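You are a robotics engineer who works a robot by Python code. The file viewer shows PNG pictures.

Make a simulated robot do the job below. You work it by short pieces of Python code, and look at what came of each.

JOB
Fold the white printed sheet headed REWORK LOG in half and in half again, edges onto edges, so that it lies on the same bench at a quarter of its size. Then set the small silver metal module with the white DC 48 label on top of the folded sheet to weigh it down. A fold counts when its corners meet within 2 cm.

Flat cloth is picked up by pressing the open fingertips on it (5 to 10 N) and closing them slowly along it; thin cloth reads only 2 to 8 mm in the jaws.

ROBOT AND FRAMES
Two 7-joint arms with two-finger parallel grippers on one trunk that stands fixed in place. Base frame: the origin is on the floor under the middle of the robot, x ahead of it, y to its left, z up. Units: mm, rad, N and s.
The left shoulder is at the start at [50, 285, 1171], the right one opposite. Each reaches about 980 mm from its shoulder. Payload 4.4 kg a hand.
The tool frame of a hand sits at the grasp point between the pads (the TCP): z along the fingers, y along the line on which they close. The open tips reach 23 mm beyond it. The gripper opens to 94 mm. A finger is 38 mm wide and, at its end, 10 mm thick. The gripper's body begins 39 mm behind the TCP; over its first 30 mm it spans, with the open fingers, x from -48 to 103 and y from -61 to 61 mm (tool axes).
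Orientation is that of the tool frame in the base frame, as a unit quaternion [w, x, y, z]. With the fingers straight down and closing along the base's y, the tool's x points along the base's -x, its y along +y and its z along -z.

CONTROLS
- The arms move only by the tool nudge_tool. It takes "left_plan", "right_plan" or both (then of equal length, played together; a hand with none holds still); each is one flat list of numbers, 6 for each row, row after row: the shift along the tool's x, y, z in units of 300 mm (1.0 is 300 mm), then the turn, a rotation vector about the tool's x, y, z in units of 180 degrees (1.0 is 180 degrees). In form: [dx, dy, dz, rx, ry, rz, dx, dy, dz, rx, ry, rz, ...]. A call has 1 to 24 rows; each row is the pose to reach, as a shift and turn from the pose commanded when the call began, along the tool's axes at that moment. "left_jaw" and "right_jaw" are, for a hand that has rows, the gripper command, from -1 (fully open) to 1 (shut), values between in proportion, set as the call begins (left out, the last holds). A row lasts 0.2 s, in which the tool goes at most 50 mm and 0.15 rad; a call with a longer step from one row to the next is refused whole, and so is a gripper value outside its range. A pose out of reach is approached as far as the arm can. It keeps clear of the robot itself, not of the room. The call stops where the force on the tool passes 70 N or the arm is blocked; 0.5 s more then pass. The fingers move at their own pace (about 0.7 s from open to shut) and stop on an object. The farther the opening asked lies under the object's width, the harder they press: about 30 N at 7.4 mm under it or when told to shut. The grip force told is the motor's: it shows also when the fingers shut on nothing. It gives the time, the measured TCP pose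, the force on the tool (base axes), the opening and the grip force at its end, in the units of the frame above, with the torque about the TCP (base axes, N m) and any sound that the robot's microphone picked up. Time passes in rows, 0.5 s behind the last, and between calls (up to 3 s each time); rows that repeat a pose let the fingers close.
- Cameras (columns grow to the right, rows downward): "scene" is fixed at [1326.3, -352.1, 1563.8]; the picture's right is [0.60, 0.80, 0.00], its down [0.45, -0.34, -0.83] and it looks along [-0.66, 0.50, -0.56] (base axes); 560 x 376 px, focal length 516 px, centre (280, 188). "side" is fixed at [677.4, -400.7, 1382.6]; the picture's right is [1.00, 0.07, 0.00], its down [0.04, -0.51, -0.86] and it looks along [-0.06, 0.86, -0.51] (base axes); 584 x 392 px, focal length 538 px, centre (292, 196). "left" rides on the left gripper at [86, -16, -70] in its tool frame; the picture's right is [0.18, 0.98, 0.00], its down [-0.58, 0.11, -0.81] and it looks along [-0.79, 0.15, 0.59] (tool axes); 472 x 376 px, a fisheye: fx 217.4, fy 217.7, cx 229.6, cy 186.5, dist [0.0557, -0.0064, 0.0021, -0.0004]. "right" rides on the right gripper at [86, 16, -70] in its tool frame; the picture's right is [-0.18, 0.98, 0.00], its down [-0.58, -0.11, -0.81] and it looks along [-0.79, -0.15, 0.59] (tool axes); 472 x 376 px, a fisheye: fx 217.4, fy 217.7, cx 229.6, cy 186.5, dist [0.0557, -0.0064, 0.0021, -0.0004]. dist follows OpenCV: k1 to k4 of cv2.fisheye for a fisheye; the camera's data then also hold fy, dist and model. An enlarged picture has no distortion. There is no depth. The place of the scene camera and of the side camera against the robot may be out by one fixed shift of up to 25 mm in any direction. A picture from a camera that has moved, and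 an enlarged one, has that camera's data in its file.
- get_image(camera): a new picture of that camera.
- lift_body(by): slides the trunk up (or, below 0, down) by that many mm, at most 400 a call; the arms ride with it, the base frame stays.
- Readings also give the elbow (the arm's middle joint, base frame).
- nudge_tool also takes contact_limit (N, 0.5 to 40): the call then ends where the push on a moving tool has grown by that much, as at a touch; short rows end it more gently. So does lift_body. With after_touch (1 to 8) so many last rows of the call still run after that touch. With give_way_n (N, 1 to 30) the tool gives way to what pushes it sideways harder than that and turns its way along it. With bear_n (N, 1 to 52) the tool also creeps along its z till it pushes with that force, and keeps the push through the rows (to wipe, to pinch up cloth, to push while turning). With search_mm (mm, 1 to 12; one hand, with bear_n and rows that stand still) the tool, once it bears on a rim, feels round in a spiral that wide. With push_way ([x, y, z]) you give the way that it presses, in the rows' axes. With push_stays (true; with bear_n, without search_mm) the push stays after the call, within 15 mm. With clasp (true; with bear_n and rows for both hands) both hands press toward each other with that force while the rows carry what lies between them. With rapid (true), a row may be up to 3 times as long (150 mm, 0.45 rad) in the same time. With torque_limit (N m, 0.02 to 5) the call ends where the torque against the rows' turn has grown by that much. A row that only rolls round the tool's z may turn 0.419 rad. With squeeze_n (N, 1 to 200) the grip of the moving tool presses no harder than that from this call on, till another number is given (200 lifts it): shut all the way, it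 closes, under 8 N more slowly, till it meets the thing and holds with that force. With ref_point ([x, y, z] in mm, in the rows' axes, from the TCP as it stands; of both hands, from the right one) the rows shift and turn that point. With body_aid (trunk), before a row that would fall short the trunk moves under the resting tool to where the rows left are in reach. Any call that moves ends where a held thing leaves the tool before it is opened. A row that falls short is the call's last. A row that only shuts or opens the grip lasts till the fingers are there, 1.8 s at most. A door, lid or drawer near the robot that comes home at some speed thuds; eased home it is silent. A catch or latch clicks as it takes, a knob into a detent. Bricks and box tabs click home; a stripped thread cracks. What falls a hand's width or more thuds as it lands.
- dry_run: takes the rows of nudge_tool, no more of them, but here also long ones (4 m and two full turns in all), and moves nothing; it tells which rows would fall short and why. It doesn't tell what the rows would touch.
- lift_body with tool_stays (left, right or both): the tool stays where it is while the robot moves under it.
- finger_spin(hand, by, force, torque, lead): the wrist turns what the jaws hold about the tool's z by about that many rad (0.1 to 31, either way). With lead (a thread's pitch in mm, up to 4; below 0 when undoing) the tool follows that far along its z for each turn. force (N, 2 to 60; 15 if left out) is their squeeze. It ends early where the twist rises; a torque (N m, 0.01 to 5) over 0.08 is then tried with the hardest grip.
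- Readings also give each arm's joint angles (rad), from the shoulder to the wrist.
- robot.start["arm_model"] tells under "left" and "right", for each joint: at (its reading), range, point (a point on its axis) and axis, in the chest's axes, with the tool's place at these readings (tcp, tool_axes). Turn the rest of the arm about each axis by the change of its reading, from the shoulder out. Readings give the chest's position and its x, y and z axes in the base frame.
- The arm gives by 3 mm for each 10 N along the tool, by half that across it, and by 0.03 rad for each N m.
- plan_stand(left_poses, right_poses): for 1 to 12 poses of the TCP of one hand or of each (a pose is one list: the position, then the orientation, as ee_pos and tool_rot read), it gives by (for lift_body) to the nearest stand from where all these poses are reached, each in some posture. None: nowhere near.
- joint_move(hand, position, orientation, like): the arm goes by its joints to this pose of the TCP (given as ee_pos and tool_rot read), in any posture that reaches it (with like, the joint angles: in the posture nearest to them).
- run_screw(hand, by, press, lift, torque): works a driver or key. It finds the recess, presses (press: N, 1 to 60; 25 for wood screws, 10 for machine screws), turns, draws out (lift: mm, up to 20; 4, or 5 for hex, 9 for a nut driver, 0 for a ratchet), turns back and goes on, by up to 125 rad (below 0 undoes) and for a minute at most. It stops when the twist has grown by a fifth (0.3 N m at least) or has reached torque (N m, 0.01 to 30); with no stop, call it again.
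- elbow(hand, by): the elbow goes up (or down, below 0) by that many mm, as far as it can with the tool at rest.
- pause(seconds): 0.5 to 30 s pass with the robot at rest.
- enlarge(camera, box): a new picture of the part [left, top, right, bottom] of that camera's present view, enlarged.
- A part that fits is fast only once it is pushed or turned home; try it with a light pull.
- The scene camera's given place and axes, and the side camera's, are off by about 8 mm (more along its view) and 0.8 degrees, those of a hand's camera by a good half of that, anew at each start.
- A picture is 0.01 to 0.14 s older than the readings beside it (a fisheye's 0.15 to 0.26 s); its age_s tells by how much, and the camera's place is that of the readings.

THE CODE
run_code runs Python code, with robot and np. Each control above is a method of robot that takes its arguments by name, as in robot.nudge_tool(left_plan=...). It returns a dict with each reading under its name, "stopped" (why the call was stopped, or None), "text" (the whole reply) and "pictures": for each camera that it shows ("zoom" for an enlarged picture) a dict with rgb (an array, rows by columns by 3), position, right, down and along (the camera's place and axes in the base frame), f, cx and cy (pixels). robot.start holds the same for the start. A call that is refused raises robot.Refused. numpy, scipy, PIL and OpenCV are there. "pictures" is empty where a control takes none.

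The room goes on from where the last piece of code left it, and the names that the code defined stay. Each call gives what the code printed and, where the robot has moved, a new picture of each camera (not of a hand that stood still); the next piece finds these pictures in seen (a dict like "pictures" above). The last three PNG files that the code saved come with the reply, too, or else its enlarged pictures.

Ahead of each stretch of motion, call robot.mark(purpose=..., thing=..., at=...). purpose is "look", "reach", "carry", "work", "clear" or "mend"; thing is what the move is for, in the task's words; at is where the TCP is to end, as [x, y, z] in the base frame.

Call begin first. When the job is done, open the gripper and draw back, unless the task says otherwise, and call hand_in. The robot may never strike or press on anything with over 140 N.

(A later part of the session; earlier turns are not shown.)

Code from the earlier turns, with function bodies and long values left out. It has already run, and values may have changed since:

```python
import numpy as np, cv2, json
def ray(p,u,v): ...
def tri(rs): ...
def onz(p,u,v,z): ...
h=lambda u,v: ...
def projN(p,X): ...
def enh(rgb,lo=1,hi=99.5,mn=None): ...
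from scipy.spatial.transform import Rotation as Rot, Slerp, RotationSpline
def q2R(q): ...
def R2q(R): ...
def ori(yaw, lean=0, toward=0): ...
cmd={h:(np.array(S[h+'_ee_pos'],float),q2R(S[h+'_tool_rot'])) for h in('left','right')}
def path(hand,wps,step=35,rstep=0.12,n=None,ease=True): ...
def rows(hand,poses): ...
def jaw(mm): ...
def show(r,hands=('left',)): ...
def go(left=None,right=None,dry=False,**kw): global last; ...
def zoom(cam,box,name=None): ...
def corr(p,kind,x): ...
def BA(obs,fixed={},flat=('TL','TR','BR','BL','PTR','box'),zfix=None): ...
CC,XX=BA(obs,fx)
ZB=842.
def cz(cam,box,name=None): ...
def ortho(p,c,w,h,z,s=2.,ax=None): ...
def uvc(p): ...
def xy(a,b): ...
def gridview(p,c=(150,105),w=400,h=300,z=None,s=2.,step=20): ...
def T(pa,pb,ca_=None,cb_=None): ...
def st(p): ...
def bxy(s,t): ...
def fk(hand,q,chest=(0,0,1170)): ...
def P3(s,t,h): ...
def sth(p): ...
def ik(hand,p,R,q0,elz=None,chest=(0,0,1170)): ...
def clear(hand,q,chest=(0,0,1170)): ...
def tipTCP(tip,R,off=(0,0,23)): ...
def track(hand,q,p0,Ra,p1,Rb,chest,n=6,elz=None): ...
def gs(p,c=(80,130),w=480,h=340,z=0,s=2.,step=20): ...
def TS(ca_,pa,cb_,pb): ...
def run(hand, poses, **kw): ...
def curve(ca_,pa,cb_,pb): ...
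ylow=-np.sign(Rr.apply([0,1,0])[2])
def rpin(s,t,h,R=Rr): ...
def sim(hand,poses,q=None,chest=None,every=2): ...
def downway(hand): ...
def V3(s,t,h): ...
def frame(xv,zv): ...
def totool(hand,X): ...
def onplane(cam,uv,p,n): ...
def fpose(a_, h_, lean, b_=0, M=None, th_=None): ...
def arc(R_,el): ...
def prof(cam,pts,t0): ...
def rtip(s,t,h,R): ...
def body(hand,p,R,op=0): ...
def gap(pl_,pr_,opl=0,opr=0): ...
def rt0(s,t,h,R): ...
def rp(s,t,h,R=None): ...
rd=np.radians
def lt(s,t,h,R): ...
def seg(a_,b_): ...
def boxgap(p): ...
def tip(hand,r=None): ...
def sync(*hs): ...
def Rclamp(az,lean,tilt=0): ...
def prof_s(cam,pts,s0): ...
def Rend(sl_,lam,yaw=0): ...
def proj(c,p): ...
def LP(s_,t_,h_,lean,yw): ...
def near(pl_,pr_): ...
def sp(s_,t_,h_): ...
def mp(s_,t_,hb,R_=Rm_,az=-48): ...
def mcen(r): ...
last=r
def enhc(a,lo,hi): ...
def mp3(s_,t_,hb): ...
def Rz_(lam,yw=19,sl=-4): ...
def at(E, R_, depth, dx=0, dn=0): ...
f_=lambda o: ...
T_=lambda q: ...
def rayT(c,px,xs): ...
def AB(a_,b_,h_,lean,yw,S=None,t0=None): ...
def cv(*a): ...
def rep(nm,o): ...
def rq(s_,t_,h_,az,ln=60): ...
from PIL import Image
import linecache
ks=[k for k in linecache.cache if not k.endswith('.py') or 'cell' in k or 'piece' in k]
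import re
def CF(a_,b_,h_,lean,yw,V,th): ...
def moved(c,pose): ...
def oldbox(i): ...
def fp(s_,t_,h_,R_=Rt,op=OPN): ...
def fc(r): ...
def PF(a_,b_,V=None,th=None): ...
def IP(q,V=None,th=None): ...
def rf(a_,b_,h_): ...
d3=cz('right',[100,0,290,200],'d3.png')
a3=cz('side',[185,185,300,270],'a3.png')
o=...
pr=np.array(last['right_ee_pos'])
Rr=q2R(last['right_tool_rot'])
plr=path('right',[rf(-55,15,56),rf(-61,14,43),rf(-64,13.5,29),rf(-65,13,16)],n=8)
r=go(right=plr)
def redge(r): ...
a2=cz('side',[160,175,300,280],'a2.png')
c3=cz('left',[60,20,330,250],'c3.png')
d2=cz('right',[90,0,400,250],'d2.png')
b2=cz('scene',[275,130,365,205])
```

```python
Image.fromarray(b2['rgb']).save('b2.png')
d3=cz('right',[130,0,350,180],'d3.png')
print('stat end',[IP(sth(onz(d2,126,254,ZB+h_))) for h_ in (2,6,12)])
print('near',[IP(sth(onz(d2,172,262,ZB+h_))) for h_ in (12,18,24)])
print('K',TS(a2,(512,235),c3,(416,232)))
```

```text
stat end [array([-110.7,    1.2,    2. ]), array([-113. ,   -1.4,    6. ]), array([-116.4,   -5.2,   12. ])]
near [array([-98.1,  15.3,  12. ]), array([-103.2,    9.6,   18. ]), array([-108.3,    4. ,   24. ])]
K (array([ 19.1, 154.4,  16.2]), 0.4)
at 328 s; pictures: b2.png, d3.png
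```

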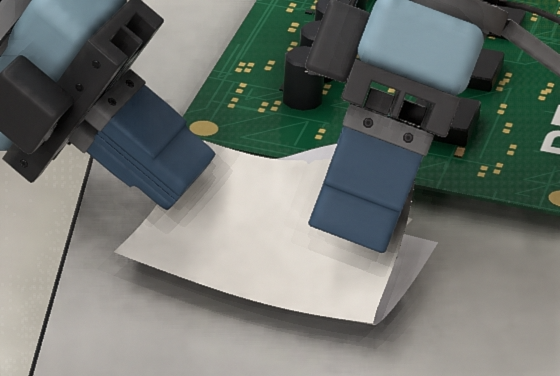

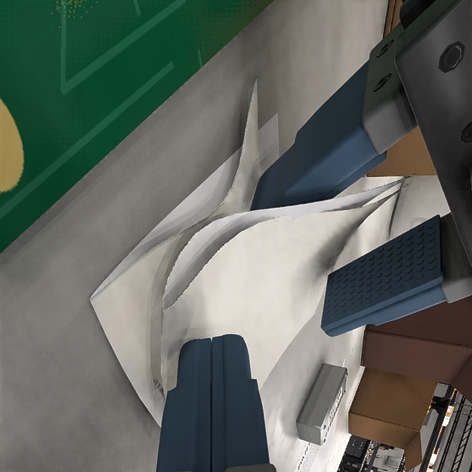

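```python
sync('left')
p0,R_=cmd['left']
def PV(a_,b_,h_): 
    q=PF(a_,b_)-PF(0,0);return V3(q[0],q[1],h_)
pll=path('left',[(p0+PV(-2,0,9),R_),(p0+PV(-18,0,12),R_),(p0+PV(-40,-4,12),R_)],n=7)
robot.mark(purpose='mend',thing='take the inner finger out of the folded REWORK LOG sheet',at=[float(x) for x in pll[-1][0]])
r=go(left=pll)
sync('left')
print(IP(fc(r)),redge(r))
a2=cz('side',[160,175,300,280],'a2.png')
c3=cz('left',[80,20,370,250],'c3.png')
d3=cz('right',[130,0,350,180],'d3.png')
b2=cz('scene',[275,130,365,205])
```

```text
t 330.5 stopped None
left pos [543.0, 405.8, 892.6] z [ 15. -53. -83.] y [ 63. -60.  50.] F [-0.5, -0.2, 0.7] T [0.02, 0.03, -0.01] open 50.1 grip 0.1 elbow [202.9, 677.4, 1185.0] q [1.499, 1.25, -1.911, 1.801, 1.984, -0.787, -2.135]
chest [-0.1, 0.2, 1199.3]
[-128.4  105.8    9.6] [array([-44.8,  13.6,  14.8]), array([-82.8,  15.8,  14.8])]
at 331 s; pictures: scene, left, side, a2.png, c3.png, d3.png
```

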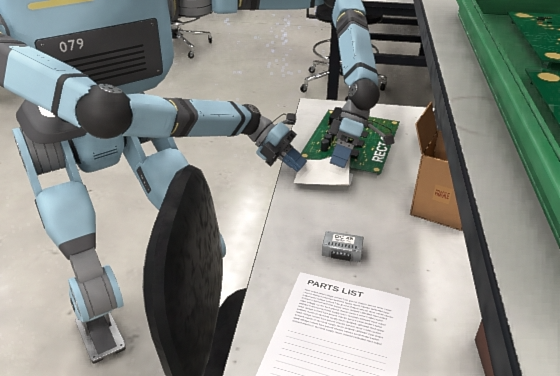

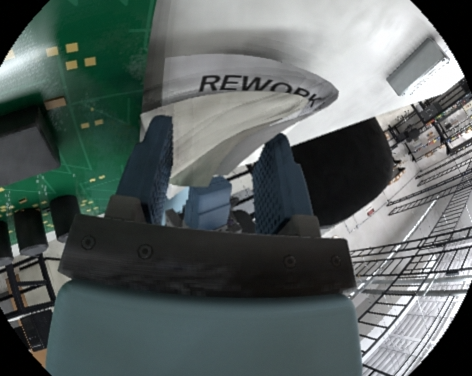

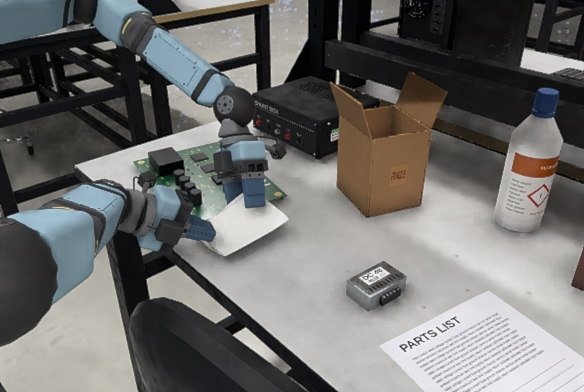

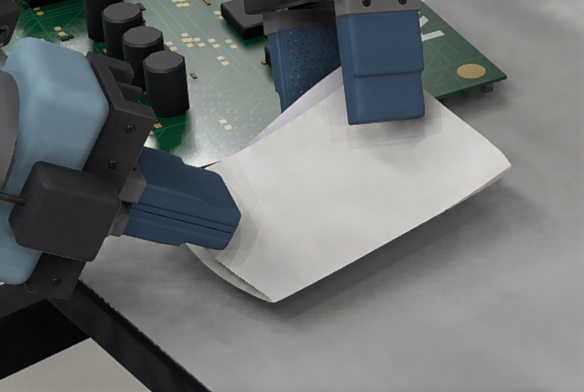

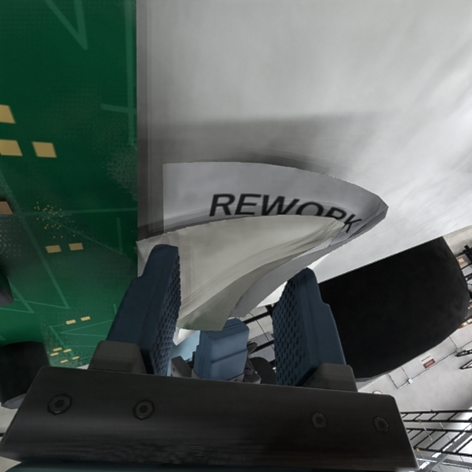

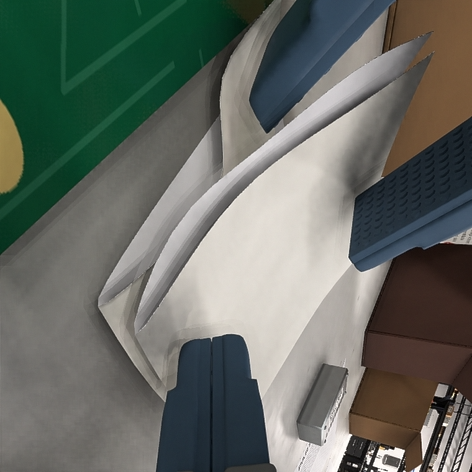

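```python
Image.fromarray(b2['rgb']).save('b2.png')
c4=cz('left',[110,40,230,160],'c4.png')
d4=cz('right',[130,0,290,120],'d4.png')
print('A',sth(onz(c3,163,163,ZB+.5)))
print('B',[sth(onz(c3,136,242,ZB+h_)) for h_ in (1,5,10)])
print('K',TS(a2,(511,166),c3,(387,207)))
print('V',sth(onz(a2,273,302,ZB+2)),sth(onz(a2,273,302,ZB+10)))
print('stat end',[(sth(onz(d3,98,305,ZB+h_))) for h_ in (2,6,12)])
print('near',[(sth(onz(d3,138,330,ZB+h_))) for h_ in (8,12,18)])
print('pcb',[sth(onz(c3,*p,ZB+7)) for p in [(138,10),(137,150),(137,270)]])
print('finger',fc(last))
```

```text
A [-102.8  187.4    0.5]
B [array([-118.8,  153.2,    1. ]), array([-119.2,  158.1,    5. ]), array([-119.6,  164.2,   10. ])]
K (array([ -5.8, 175.3,  32.8]), 0.4)
V [-28.1  52.6   2. ] [-19.   46.9  10. ]
stat end [array([-116.9,   55.3,    2. ]), array([-119.9,   53.4,    6. ]), array([-124.5,   50.6,   12. ])]
near [array([-105.6,   56.6,    8. ]), array([-109.6,   54.5,   12. ]), array([-115.5,   51.3,   18. ])]
pcb [array([-106.3,  224. ,    7. ]), array([-111.7,  197.4,    7. ]), array([-122.7,  141.5,    7. ])]
finger [-109.7  159.5    9.6]
at 331 s; pictures: b2.png, c4.png, d4.png
```

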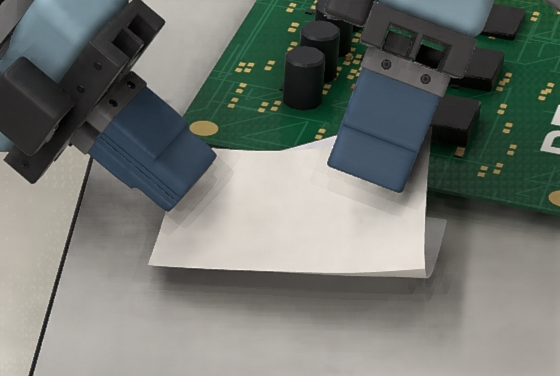

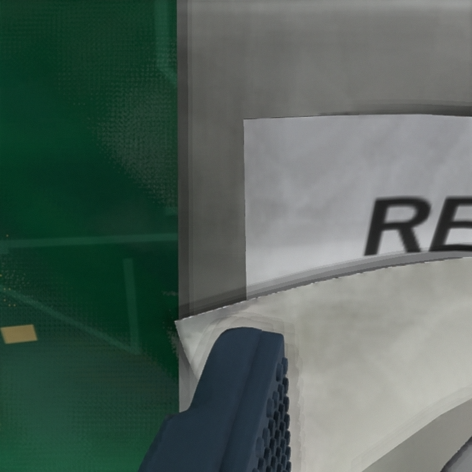

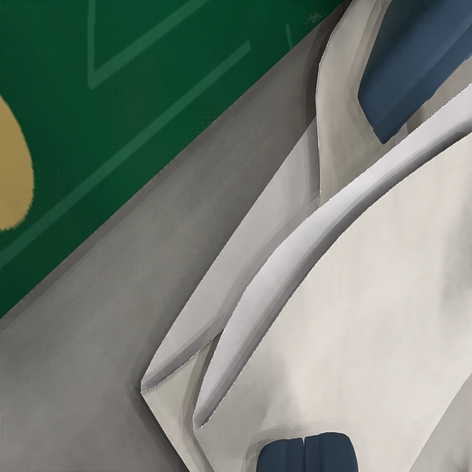

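```python
def RU(lean,tilt,yw): return Rot.from_rotvec(V3(np.cos(rd(yw)),np.sin(rd(yw)),0)*rd(-tilt))*LP(0,0,0,lean,yw)[1]
def up_(s_,t_,h_,R_,op): return (tipTCP(P3(s_,t_,h_),R_,(18,op/2,23)),R_)
def UU(r): return sth(np.array(r['left_ee_pos'])+q2R(r['left_tool_rot']).apply((18,r['left_opening']/2,23)))
U0=UU(last);print(U0)
p1_=path('left',[up_(U0[0]+4,U0[1]-1,U0[2]-1,RU(-9,7,-8),50)],n=5)
keep=cmd['left'];cmd['left']=p1_[-1]
p2_=path('left',[up_(U0[0]+11,U0[1]-4,30,RU(2,2,-10),76),up_(U0[0]+15,U0[1]-6,18,RU(5,0,-12),76)],n=6)
cmd['left']=keep
prr=(np.array(last['right_ee_pos']),q2R(last['right_tool_rot']))
print([gap(a,prr,50,0) for a in p1_],[gap(a,prr,76,0) for a in p2_])
print([sth(a[0]+a[1].apply((18,-35,23))).round().tolist() for a in p1_],[sth(a[0]+a[1].apply((18,-48,23))).round().tolist() for a in p2_])
go(left=p1_+p2_,dry=True)
robot.mark(purpose='mend',thing='hold the top of the folded REWORK LOG sheet down',at=[float(x) for x in p2_[-1][0]])
r=go(left=p1_)
print(UU(r),redge(r))
a2=cz('side',[160,175,300,280],'a2.png')
c3=cz('left',[80,20,370,250],'c3.png')
d3=cz('right',[130,0,350,180],'d3.png')
```

```text
[-57.6 160.8  39.5]
[58, 59, 59, 59, 59] [60, 58, 56, 55, 53, 52]
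[[-110.0, 160.0, 12.0], [-111.0, 162.0, 16.0], [-112.0, 164.0, 21.0], [-112.0, 166.0, 26.0], [-112.0, 167.0, 29.0]] [[-127.0, 169.0, 28.0], [-129.0, 169.0, 30.0], [-130.0, 170.0, 32.0], [-131.0, 172.0, 33.0], [-129.0, 173.0, 30.0], [-126.0, 173.0, 25.0]]
every row is in reach
t 331.8 stopped None
left pos [549.7, 400.0, 901.0] z [ -0. -20. -98.] y [ 61. -78.  16.] F [0.3, 0.7, 0.0] T [0.02, -0.03, -0.01] open 50.1 grip 0.1 elbow [246.6, 654.0, 1201.1] q [1.62, 1.122, -1.976, 1.812, 1.67, -1.094, -1.864]
chest [0.1, 0.0, 1199.3]
[-53.4 161.1  38.2] [array([-44.7,  13.6,  14.8]), array([-82.6,  15.9,  14.8])]
at 332 s; pictures: scene, left, side, a2.png, c3.png, d3.png
```

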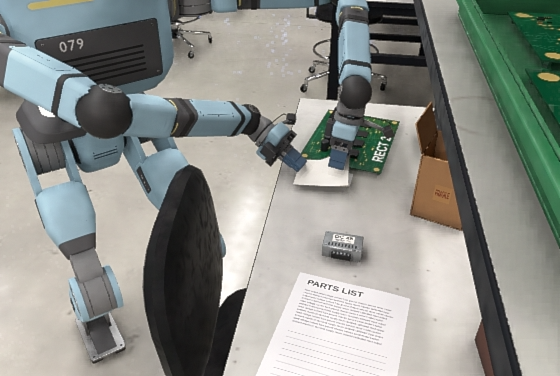

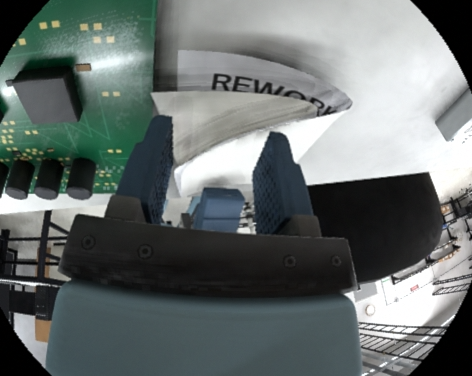

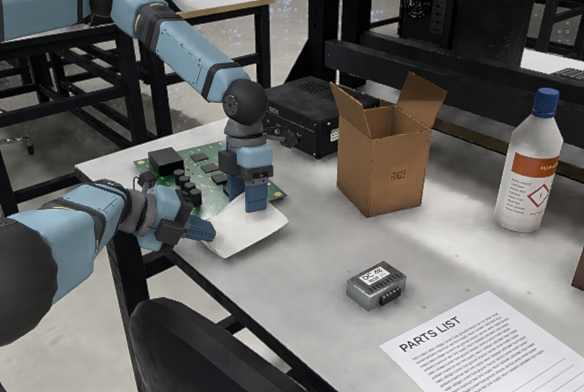

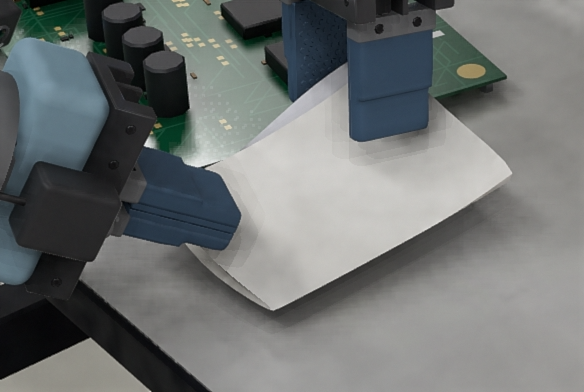

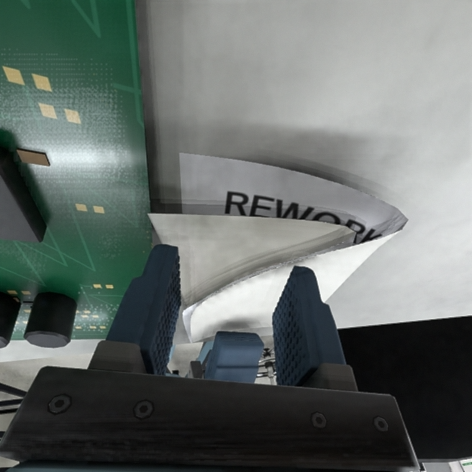

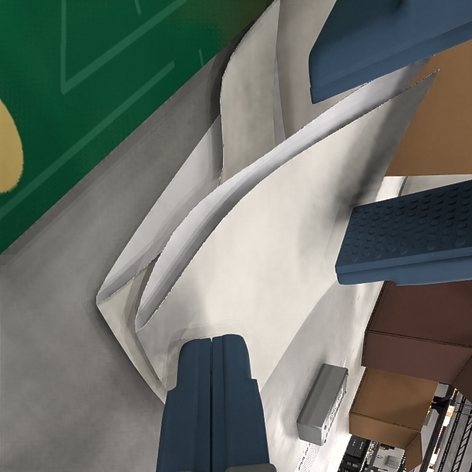

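```python
r=go(left=p2_,left_jaw=jaw(76))
print(UU(r),redge(r))
a2=cz('side',[160,175,300,280],'a2.png')
c3=cz('left',[80,20,370,250],'c3.png')
d3=cz('right',[130,0,350,180],'d3.png')
b2=cz('scene',[275,130,365,205])
```

```text
t 333.4 stopped None
left pos [548.3, 395.8, 884.5] z [  -4.    7. -100.] y [ 54. -84.  -8.] F [0.0, 0.4, 0.3] T [0.0, -0.02, -0.03] open 75.9 grip 0.0 elbow [285.7, 634.6, 1207.3] q [1.635, 1.019, -2.037, 1.815, 1.482, -1.244, -1.759]
chest [-0.1, 0.2, 1199.3]
[-42.7 155.8  16.5] [array([-44.8,  13.7,  14.9]), array([-82.8,  16. ,  14.8])]
at 333 s; pictures: scene, left, side, a2.png, c3.png, d3.png
```

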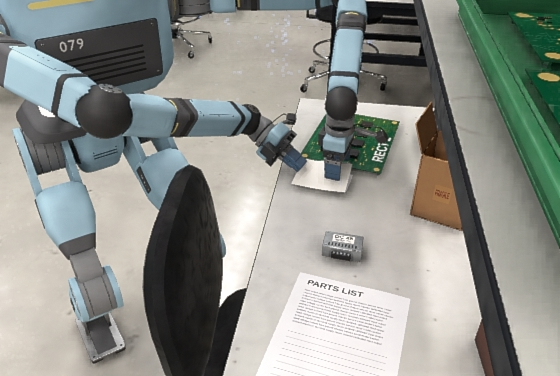

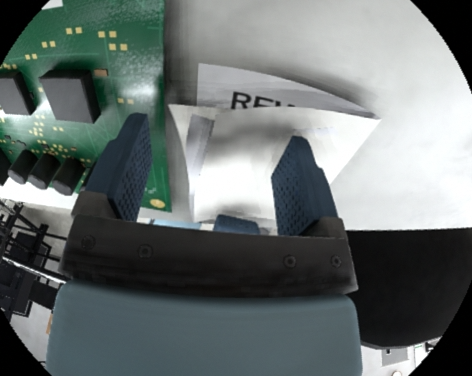

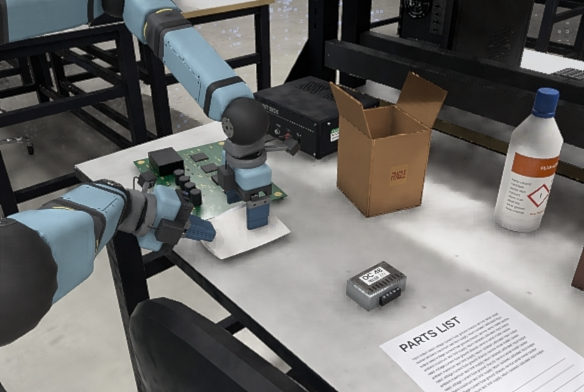

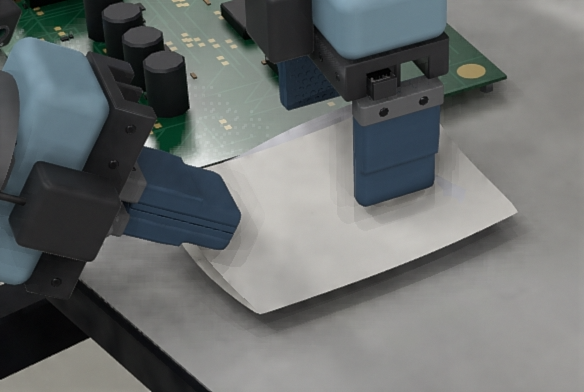

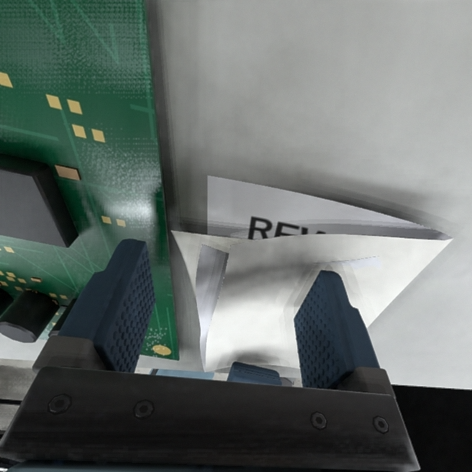

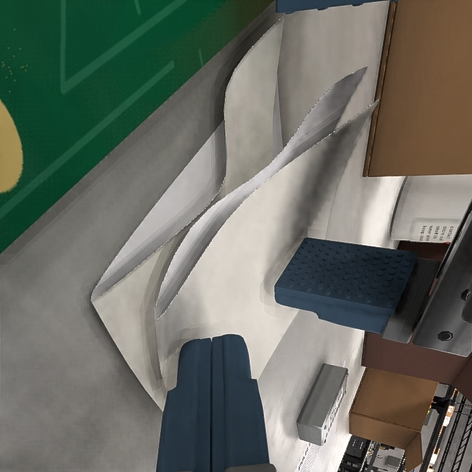

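```python
Image.fromarray(b2['rgb']).save('b2.png')
c4=cz('left',[150,50,270,170],'c4.png')
print('A',sth(onz(c3,207,176,ZB+.5)))
for nm,(A_,pa,B_,pb) in dict(B=(c3,(172,231),d3,(283,17)),C=(c3,(201,245),d3,(367,68)),D=(c3,(228,252),d3,(378,100)),K=(c3,(453,238),a2,(517,212))).items():
    print(nm,TS(A_,pa,B_,pb))
print('V',sth(onz(a2,260,314,ZB+2)),sth(onz(a2,260,314,ZB+10)))
print('stat end',[(sth(onz(d3,91,299,ZB+h_))) for h_ in (2,6,12)])
print('near',[(sth(onz(d3,157,316,ZB+h_))) for h_ in (8,12,18)])
d4=cz('right',[135,0,335,170],'d4.png')
```

```text
A [-95.8 187.7   0.5]
B (array([-114.7,  168.5,   10.1]), 1.4)
C (array([-94.3, 178.2,  34.6]), 1.1)
D (array([-83.8, 179.2,  39.2]), 1.4)
K (array([  5.5, 170.4,  14.7]), 1.3)
V [-24.7  43.2   2. ] [-15.6  37.7  10. ]
stat end [array([-119.5,   55.2,    2. ]), array([-122.4,   53.3,    6. ]), array([-126.8,   50.5,   12. ])]
near [array([-101.3,   65.1,    8. ]), array([-105.5,   62.5,   12. ]), array([-111.8,   58.7,   18. ])]
at 333 s; pictures: b2.png, c4.png, d4.png
```

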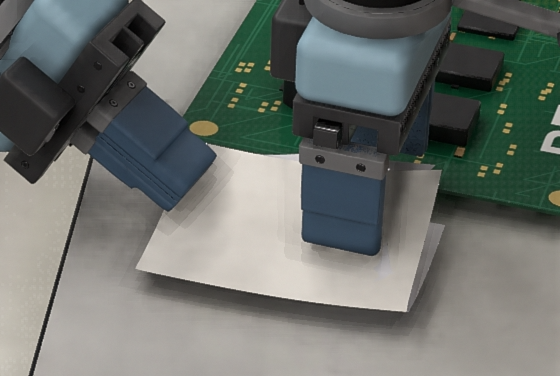

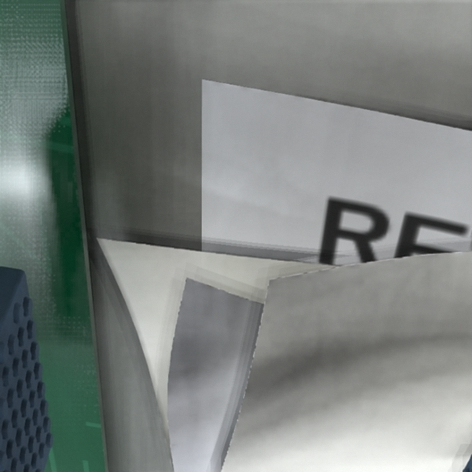

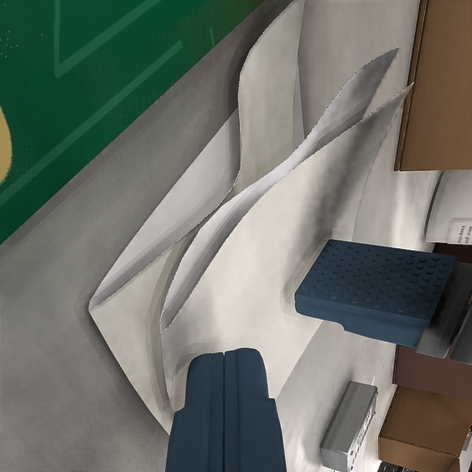

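```python
plr=path('right',[rf(-65.5,14,7.5)],n=4)
robot.mark(purpose='mend',thing='flatten the spine of the folded REWORK LOG sheet',at=[float(x) for x in rf(-65,14,2)[0]])
r=go(right=plr)
print(UU(r),redge(r))
a2=cz('side',[160,175,300,280],'a2.png')
c3=cz('left',[80,20,370,250],'c3.png')
d4=cz('right',[135,0,335,170],'d4.png')
```

```text
t 334.9 stopped None
right pos [477.6, 319.2, 870.6] z [ 77.  39. -50.] y [45. 23. 86.] F [-0.6, -0.3, 0.9] T [0.02, 0.01, -0.04] open 0.0 grip 0.0 elbow [416.2, -106.2, 1107.1] q [1.353, -0.396, -2.021, 1.34, -2.833, 1.189, 0.25]
chest [-0.2, 0.2, 1199.3]
[-42.9 155.6  16.9] [array([-47. ,  13.5,   7.5]), array([-85. ,  15.7,   7.5])]
at 335 s; pictures: scene, right, side, a2.png, c3.png, d4.png
```

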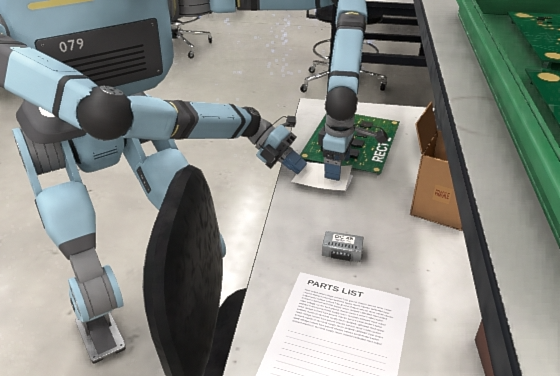

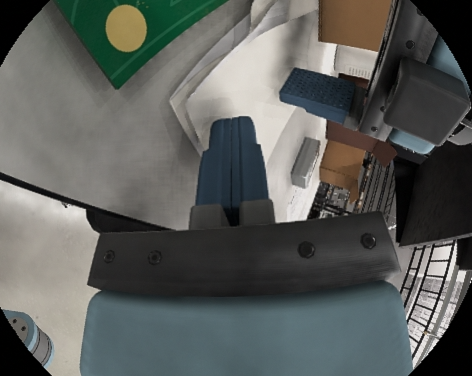

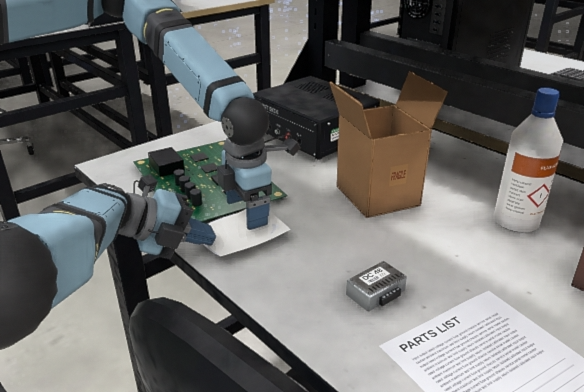

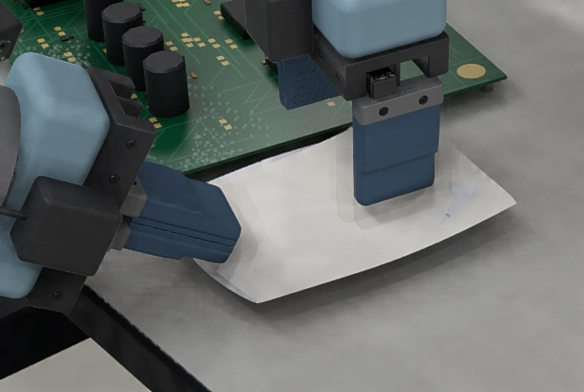

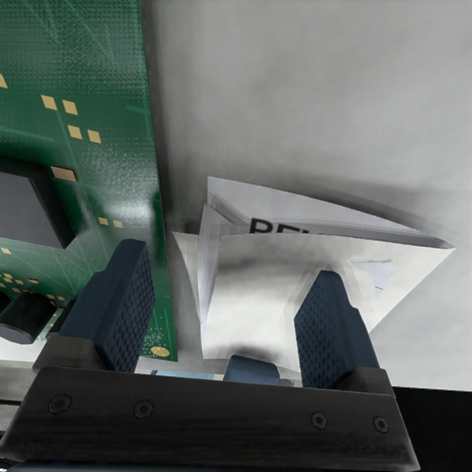

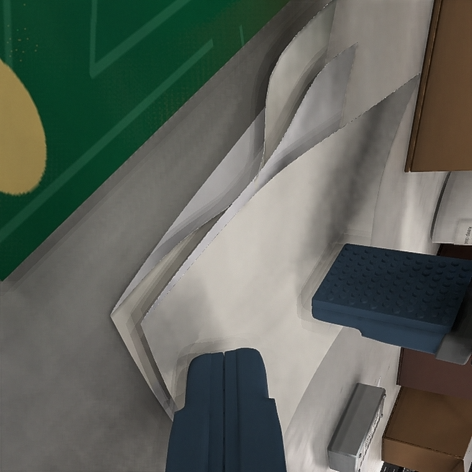

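```python
c4=cz('left',[150,50,290,230],'c4.png')
b2=cz('scene',[275,130,365,205],'b2.png')
print('A',sth(onz(c3,208,176,ZB+.5)))
for nm,(A_,pa,B_,pb) in dict(B=(c3,(172,233),d4,(333,2)),C=(c3,(205,205),d4,(357,44)),D=(c3,(221,235),d4,(421,73)),K=(c3,(456,249),a2,(517,203))).items():
    print(nm,TS(A_,pa,B_,pb))
print('stat end',[(sth(onz(d4,112,316,ZB+h_))) for h_ in (2,6)])
print('near',[(sth(onz(d4,142,319,ZB+h_))) for h_ in (6,9,12)])
o=cv(d4,[(160,252),(220,215),(258,178),(267,130),(268,80),(290,40),(333,2)],c3,[(172,233),(180,250),(189,272),(195,295),(200,320),(202,358)]);print(np.round(o).tolist())
```

```text
A [-95.6 187.6   0.5]
B (array([-113.3,  167.7,   11.4]), 0.1)
C (array([-96. , 181.8,  12.9]), 0.5)
D (array([-86.4, 181.5,  33.7]), 0.5)
K (array([  5.7, 169.4,  20.3]), 0.7)
stat end [array([-118.9,   54.7,    2. ]), array([-122.2,   52.6,    6. ])]
near [array([-114.5,   58.1,    6. ]), array([-117.2,   56.4,    9. ]), array([-120. ,   54.6,   12. ])]
[[-117.0, 75.0, 3.0], [-113.0, 92.0, 11.0], [-110.0, 107.0, 14.0], [-111.0, 123.0, 10.0], [-113.0, 139.0, 4.0], [-114.0, 152.0, 5.0], [-113.0, 167.0, 11.0]]
at 335 s; pictures: c4.png, b2.png
```

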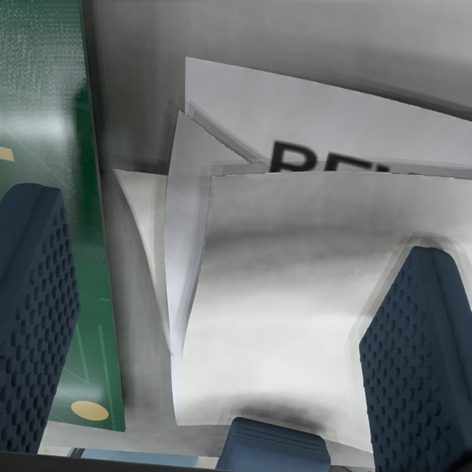

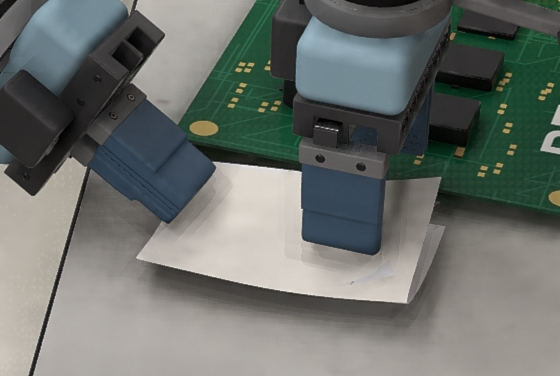

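```python
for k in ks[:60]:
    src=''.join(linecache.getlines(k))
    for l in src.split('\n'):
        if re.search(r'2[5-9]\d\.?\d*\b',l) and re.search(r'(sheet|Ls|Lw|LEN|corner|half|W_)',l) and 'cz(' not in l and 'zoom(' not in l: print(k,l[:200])
s0=robot.start['pictures']
print(s0.keys())
im=gs(corr(s0['side'],'side',CC['side']),c=(0,140),w=420,h=330,z=0,s=2.4);im.save('g.png')
```

```text
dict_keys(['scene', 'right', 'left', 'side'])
at 335 s; pictures: g.png
```

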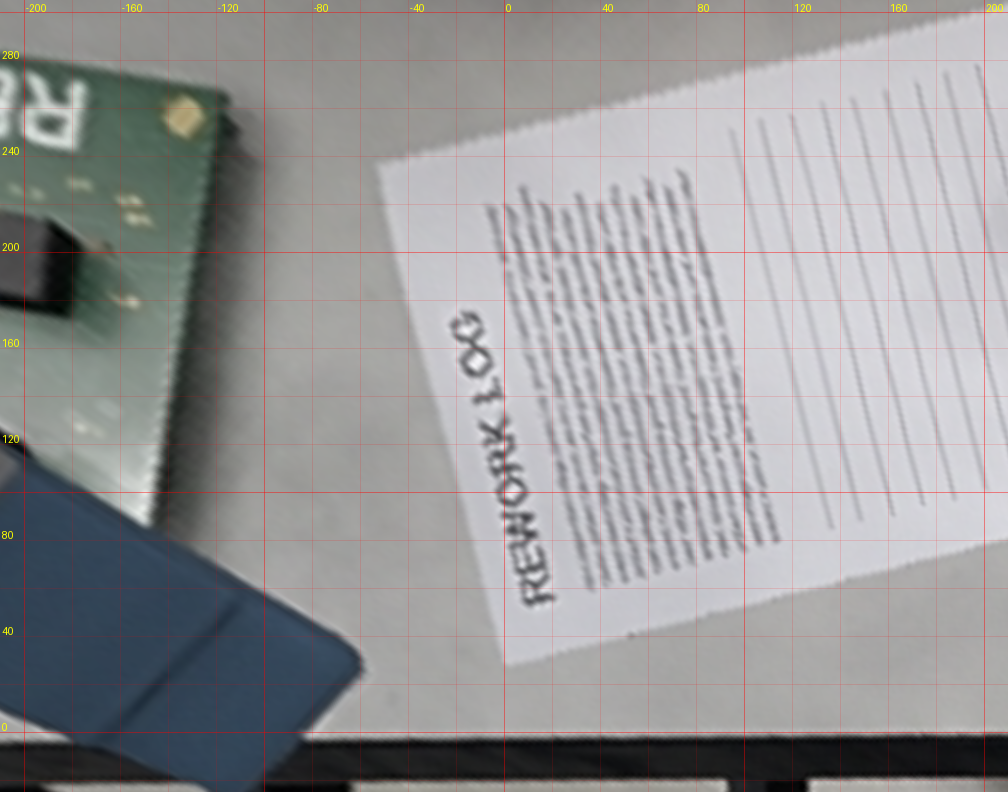

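```python
im=gs(corr(s0['side'],'side',CC['side']),c=(130,170),w=420,h=330,z=0,s=2.4);im.save('g.png')
im=gs(corr(s0['scene'],'scene',CC['scene']),c=(130,170),w=420,h=330,z=0,s=2.4);im.save('g2.png')
```

```text
at 335 s; pictures: g.png, g2.png
```

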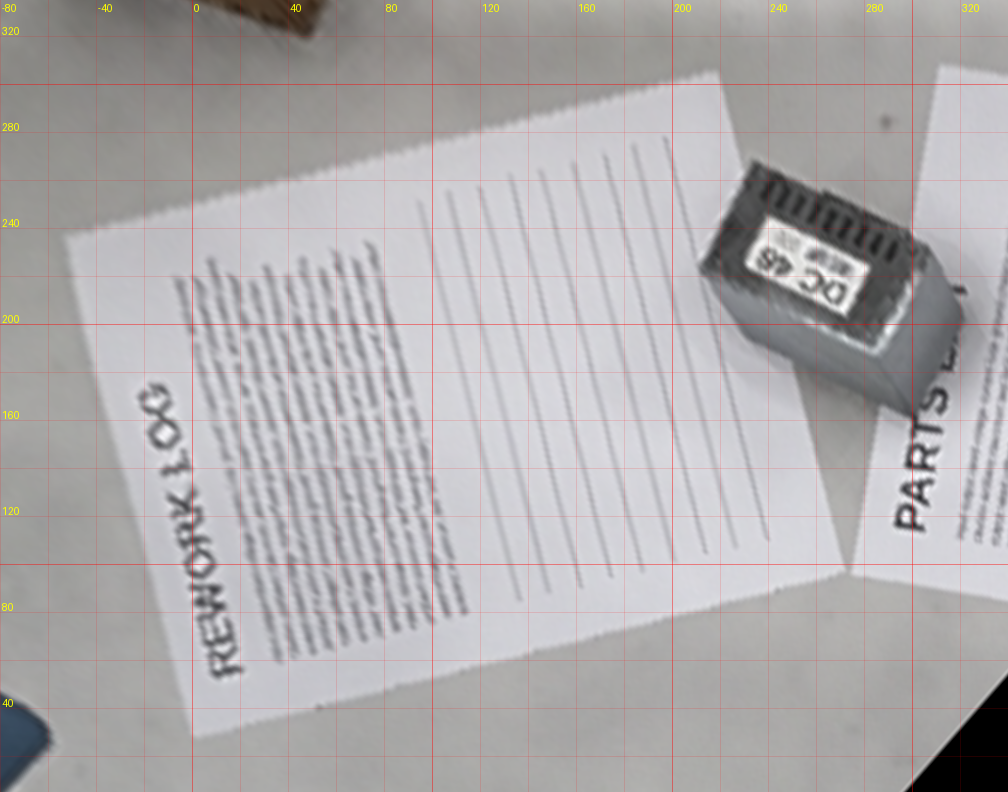

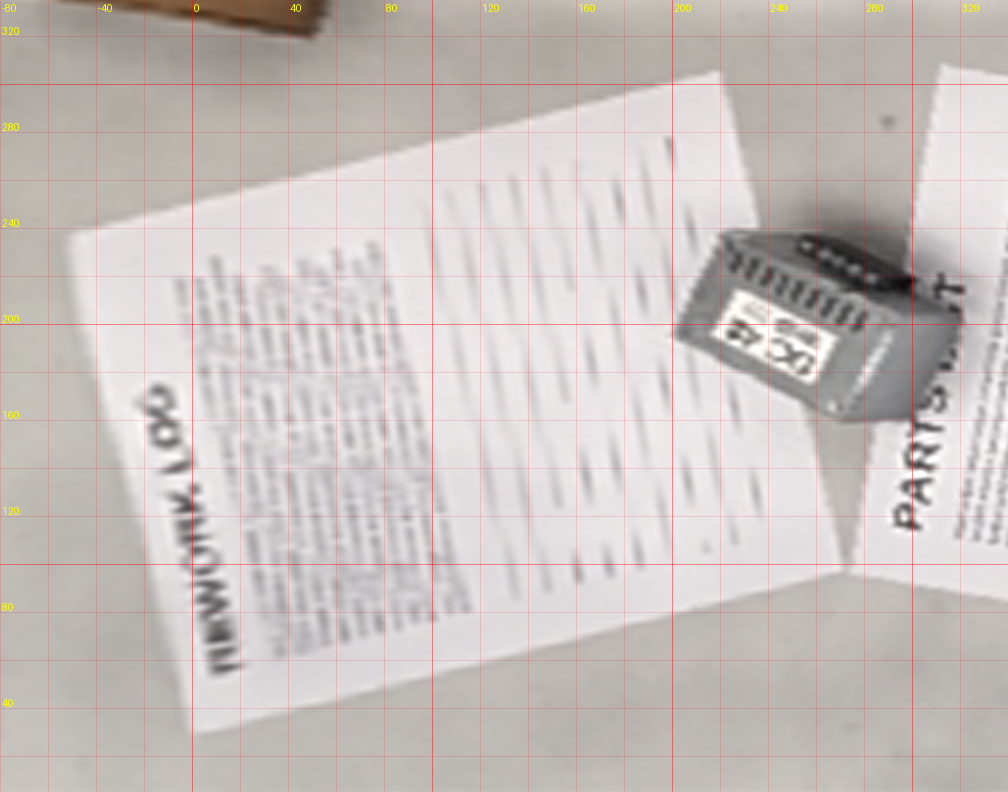

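```python
d5=cz('right',[155,55,235,135],'d5.png')
d6=cz('right',[205,0,295,90],'d6.png')
a5=cz('side',[205,195,300,265],'a5.png')
```

```text
at 335 s; pictures: d5.png, d6.png, a5.png
```

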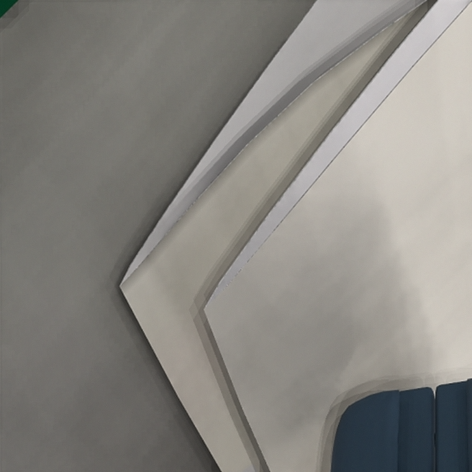

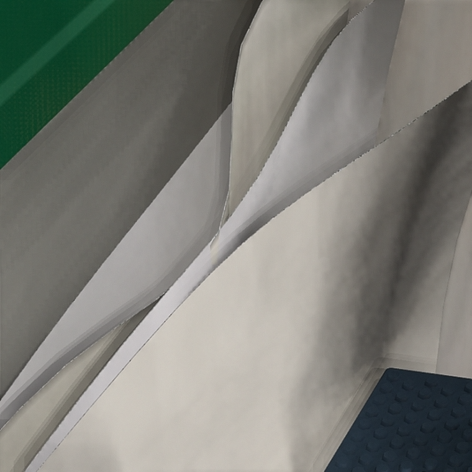

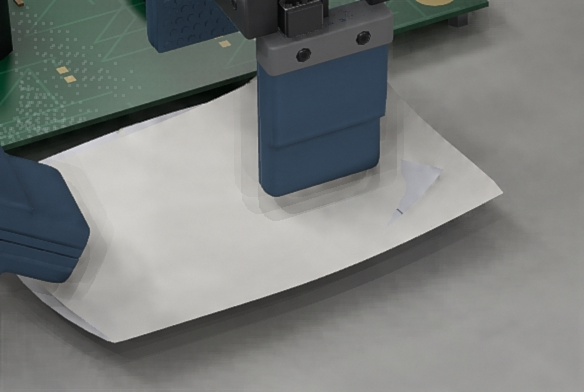

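```python
r=go(right=[rf(-65.5,14,4.5),rf(-65.5,14,3)])
r=go(right=[cmd['right']]*3,bear_n=28,push_way=downway('right'),push_stays=True)
print(redge(r))
a2=cz('side',[160,175,300,280],'a2.png')
c3=cz('left',[80,20,370,250],'c3.png')
d4=cz('right',[135,0,335,170],'d4.png')
```

```text
t 335.7 stopped None
right pos [476.9, 318.9, 866.4] z [ 77.  39. -50.] y [45. 23. 86.] F [0.1, -0.5, 2.5] T [0.05, -0.01, 0.0] open 0.0 grip 0.0 elbow [418.5, -106.6, 1104.1] q [1.346, -0.398, -2.026, 1.335, -2.838, 1.185, 0.255]
chest [-0.3, 0.1, 1199.3]
t 336.6 stopped None
right pos [476.8, 318.7, 860.8] z [ 78.  39. -49.] y [44. 22. 87.] F [1.7, 0.4, 18.1] T [-0.02, -0.34, -0.01] open 0.0 grip 0.0 elbow [417.1, -103.3, 1102.7] q [1.335, -0.401, -2.039, 1.323, -2.859, 1.185, 0.264]
chest [-0.9, -1.8, 1200.1]
[array([-46.9,  12.8,  -2. ]), array([-84.8,  15.1,  -2.1])]
at 337 s; pictures: scene, right, side, a2.png, c3.png, d4.png
```

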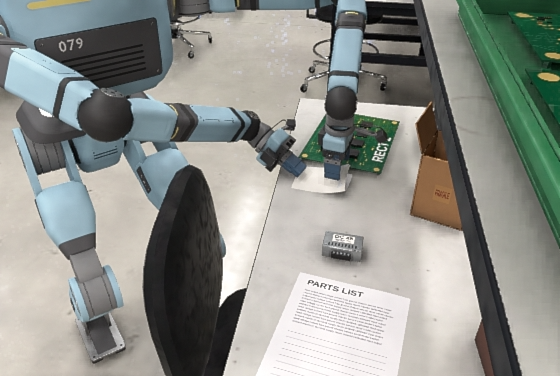

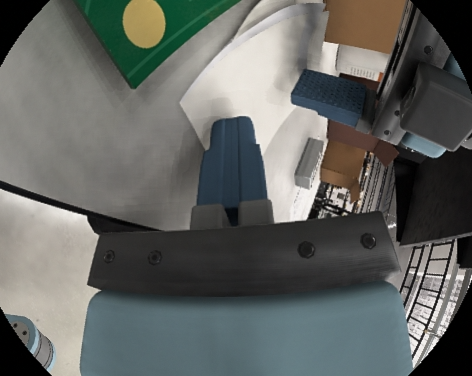

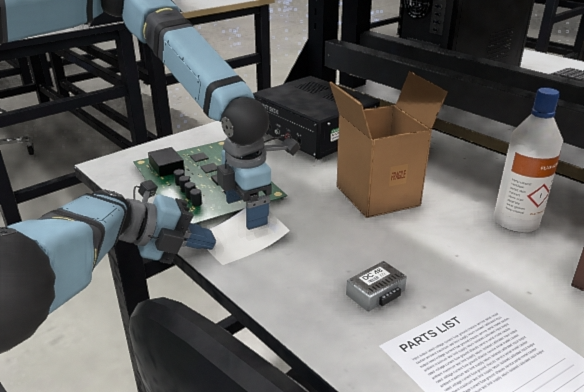

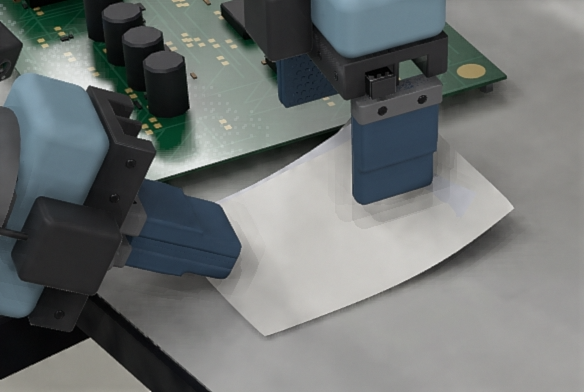

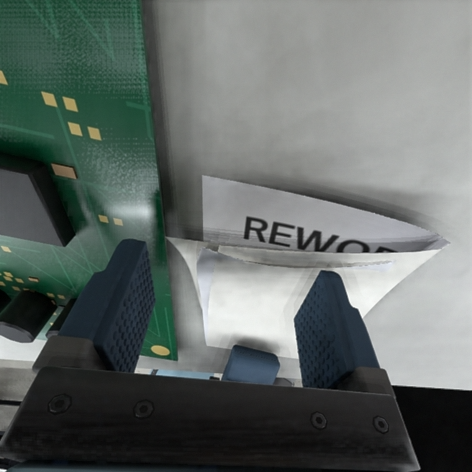

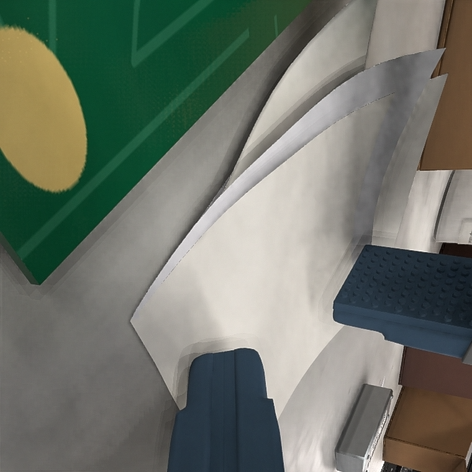

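```python
d5=cz('right',[190,0,350,110],'d5.png')
c4=cz('left',[150,50,290,230],'c4.png')
b2=cz('scene',[275,130,365,205],'b2.png')
print('A',sth(onz(c3,203,176,ZB+.5)))
print('B',[sth(onz(c3,166,237,ZB+h_)) for h_ in (5,10,15,20,25)])
for nm,(A_,pa,B_,pb) in dict(K=(c3,(451,243),a2,(514,208)),D=(c3,(219,248),d4,(449,73)),C=(c3,(208,243),d4,(446,48))).items():
    print(nm,TS(A_,pa,B_,pb))
print('near',[(sth(onz(d4,130,320,ZB+h_))) for h_ in (1,3)],'V',sth(onz(a2,267,336,ZB+2)))
```

```text
A [-98.1 187.7   0.5]
B [array([-120.2,  161.4,    5. ]), array([-117.9,  164.6,   10. ]), array([-115.5,  167.8,   15. ]), array([-113.1,  171. ,   20. ]), array([-110.7,  174.3,   25. ])]
K (array([  3.9, 169.7,  16.4]), 1.2)
D (array([-87.2, 177.3,  35.2]), 0.4)
C (array([-92.3, 178. ,  33. ]), 1.1)
near [array([-121.2,   52.1,    1. ]), array([-123.1,   50.9,    3. ])] V [-9.6 36.5  2. ]
at 337 s; pictures: d5.png, c4.png, b2.png
```

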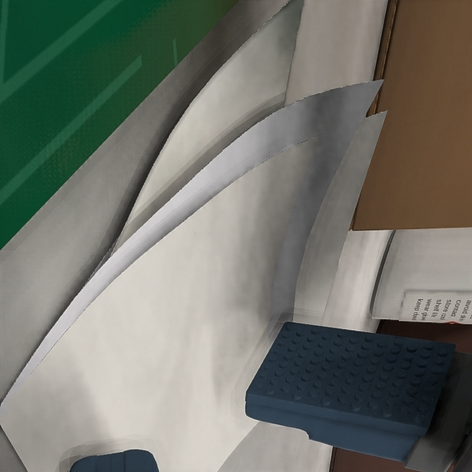

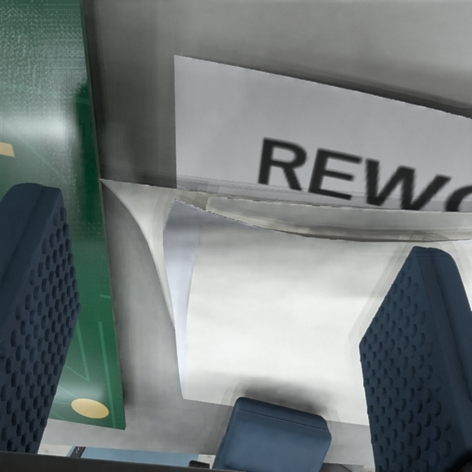

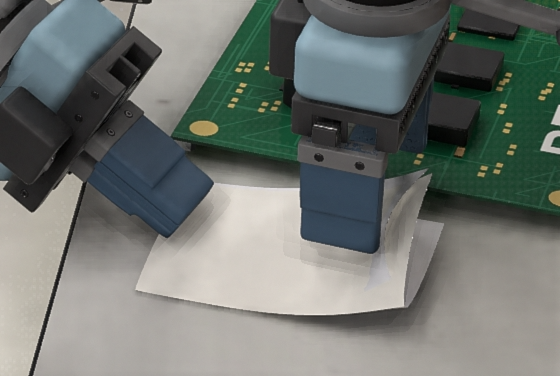

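```python
print('B',TS(c3,(166,237),d5,(303,-2)))
p0,R_=cmd['left']
pll=path('left',[(p0+V3(0,0,14),R_),(p0+V3(2,6,48),R_)],n=5)
robot.mark(purpose='clear',thing='let go of the top of the folded REWORK LOG sheet',at=[float(x) for x in pll[-1][0]])
r=go(left=pll)
print(UU(r),redge(r),r['right_force'])
a2=cz('side',[160,175,300,280],'a2.png')
c3=cz('left',[120,70,340,260],'c3.png')
d5=cz('right',[160,0,350,150],'d5.png')
b2=cz('scene',[275,130,365,205])
```

```text
B (array([-114.6,  168.3,   15.9]), 0.4)
t 338.6 stopped None
left pos [552.9, 397.4, 932.4] z [  -5.    7. -100.] y [ 54. -84.  -9.] F [0.4, 0.4, 0.3] T [0.01, 0.04, 0.0] open 75.7 grip 0.1 elbow [282.6, 635.2, 1233.7] q [1.763, 1.023, -2.08, 1.827, 1.562, -1.299, -1.785]
chest [-2.8, -0.9, 1198.1]
[-40.9 160.2  64.2] [array([-46.9,  12.7,  -2.1]), array([-84.8,  15.1,  -2.3])] [2.4, -0.6, 28.3]
at 339 s; pictures: scene, left, side, a2.png, c3.png, d5.png
```

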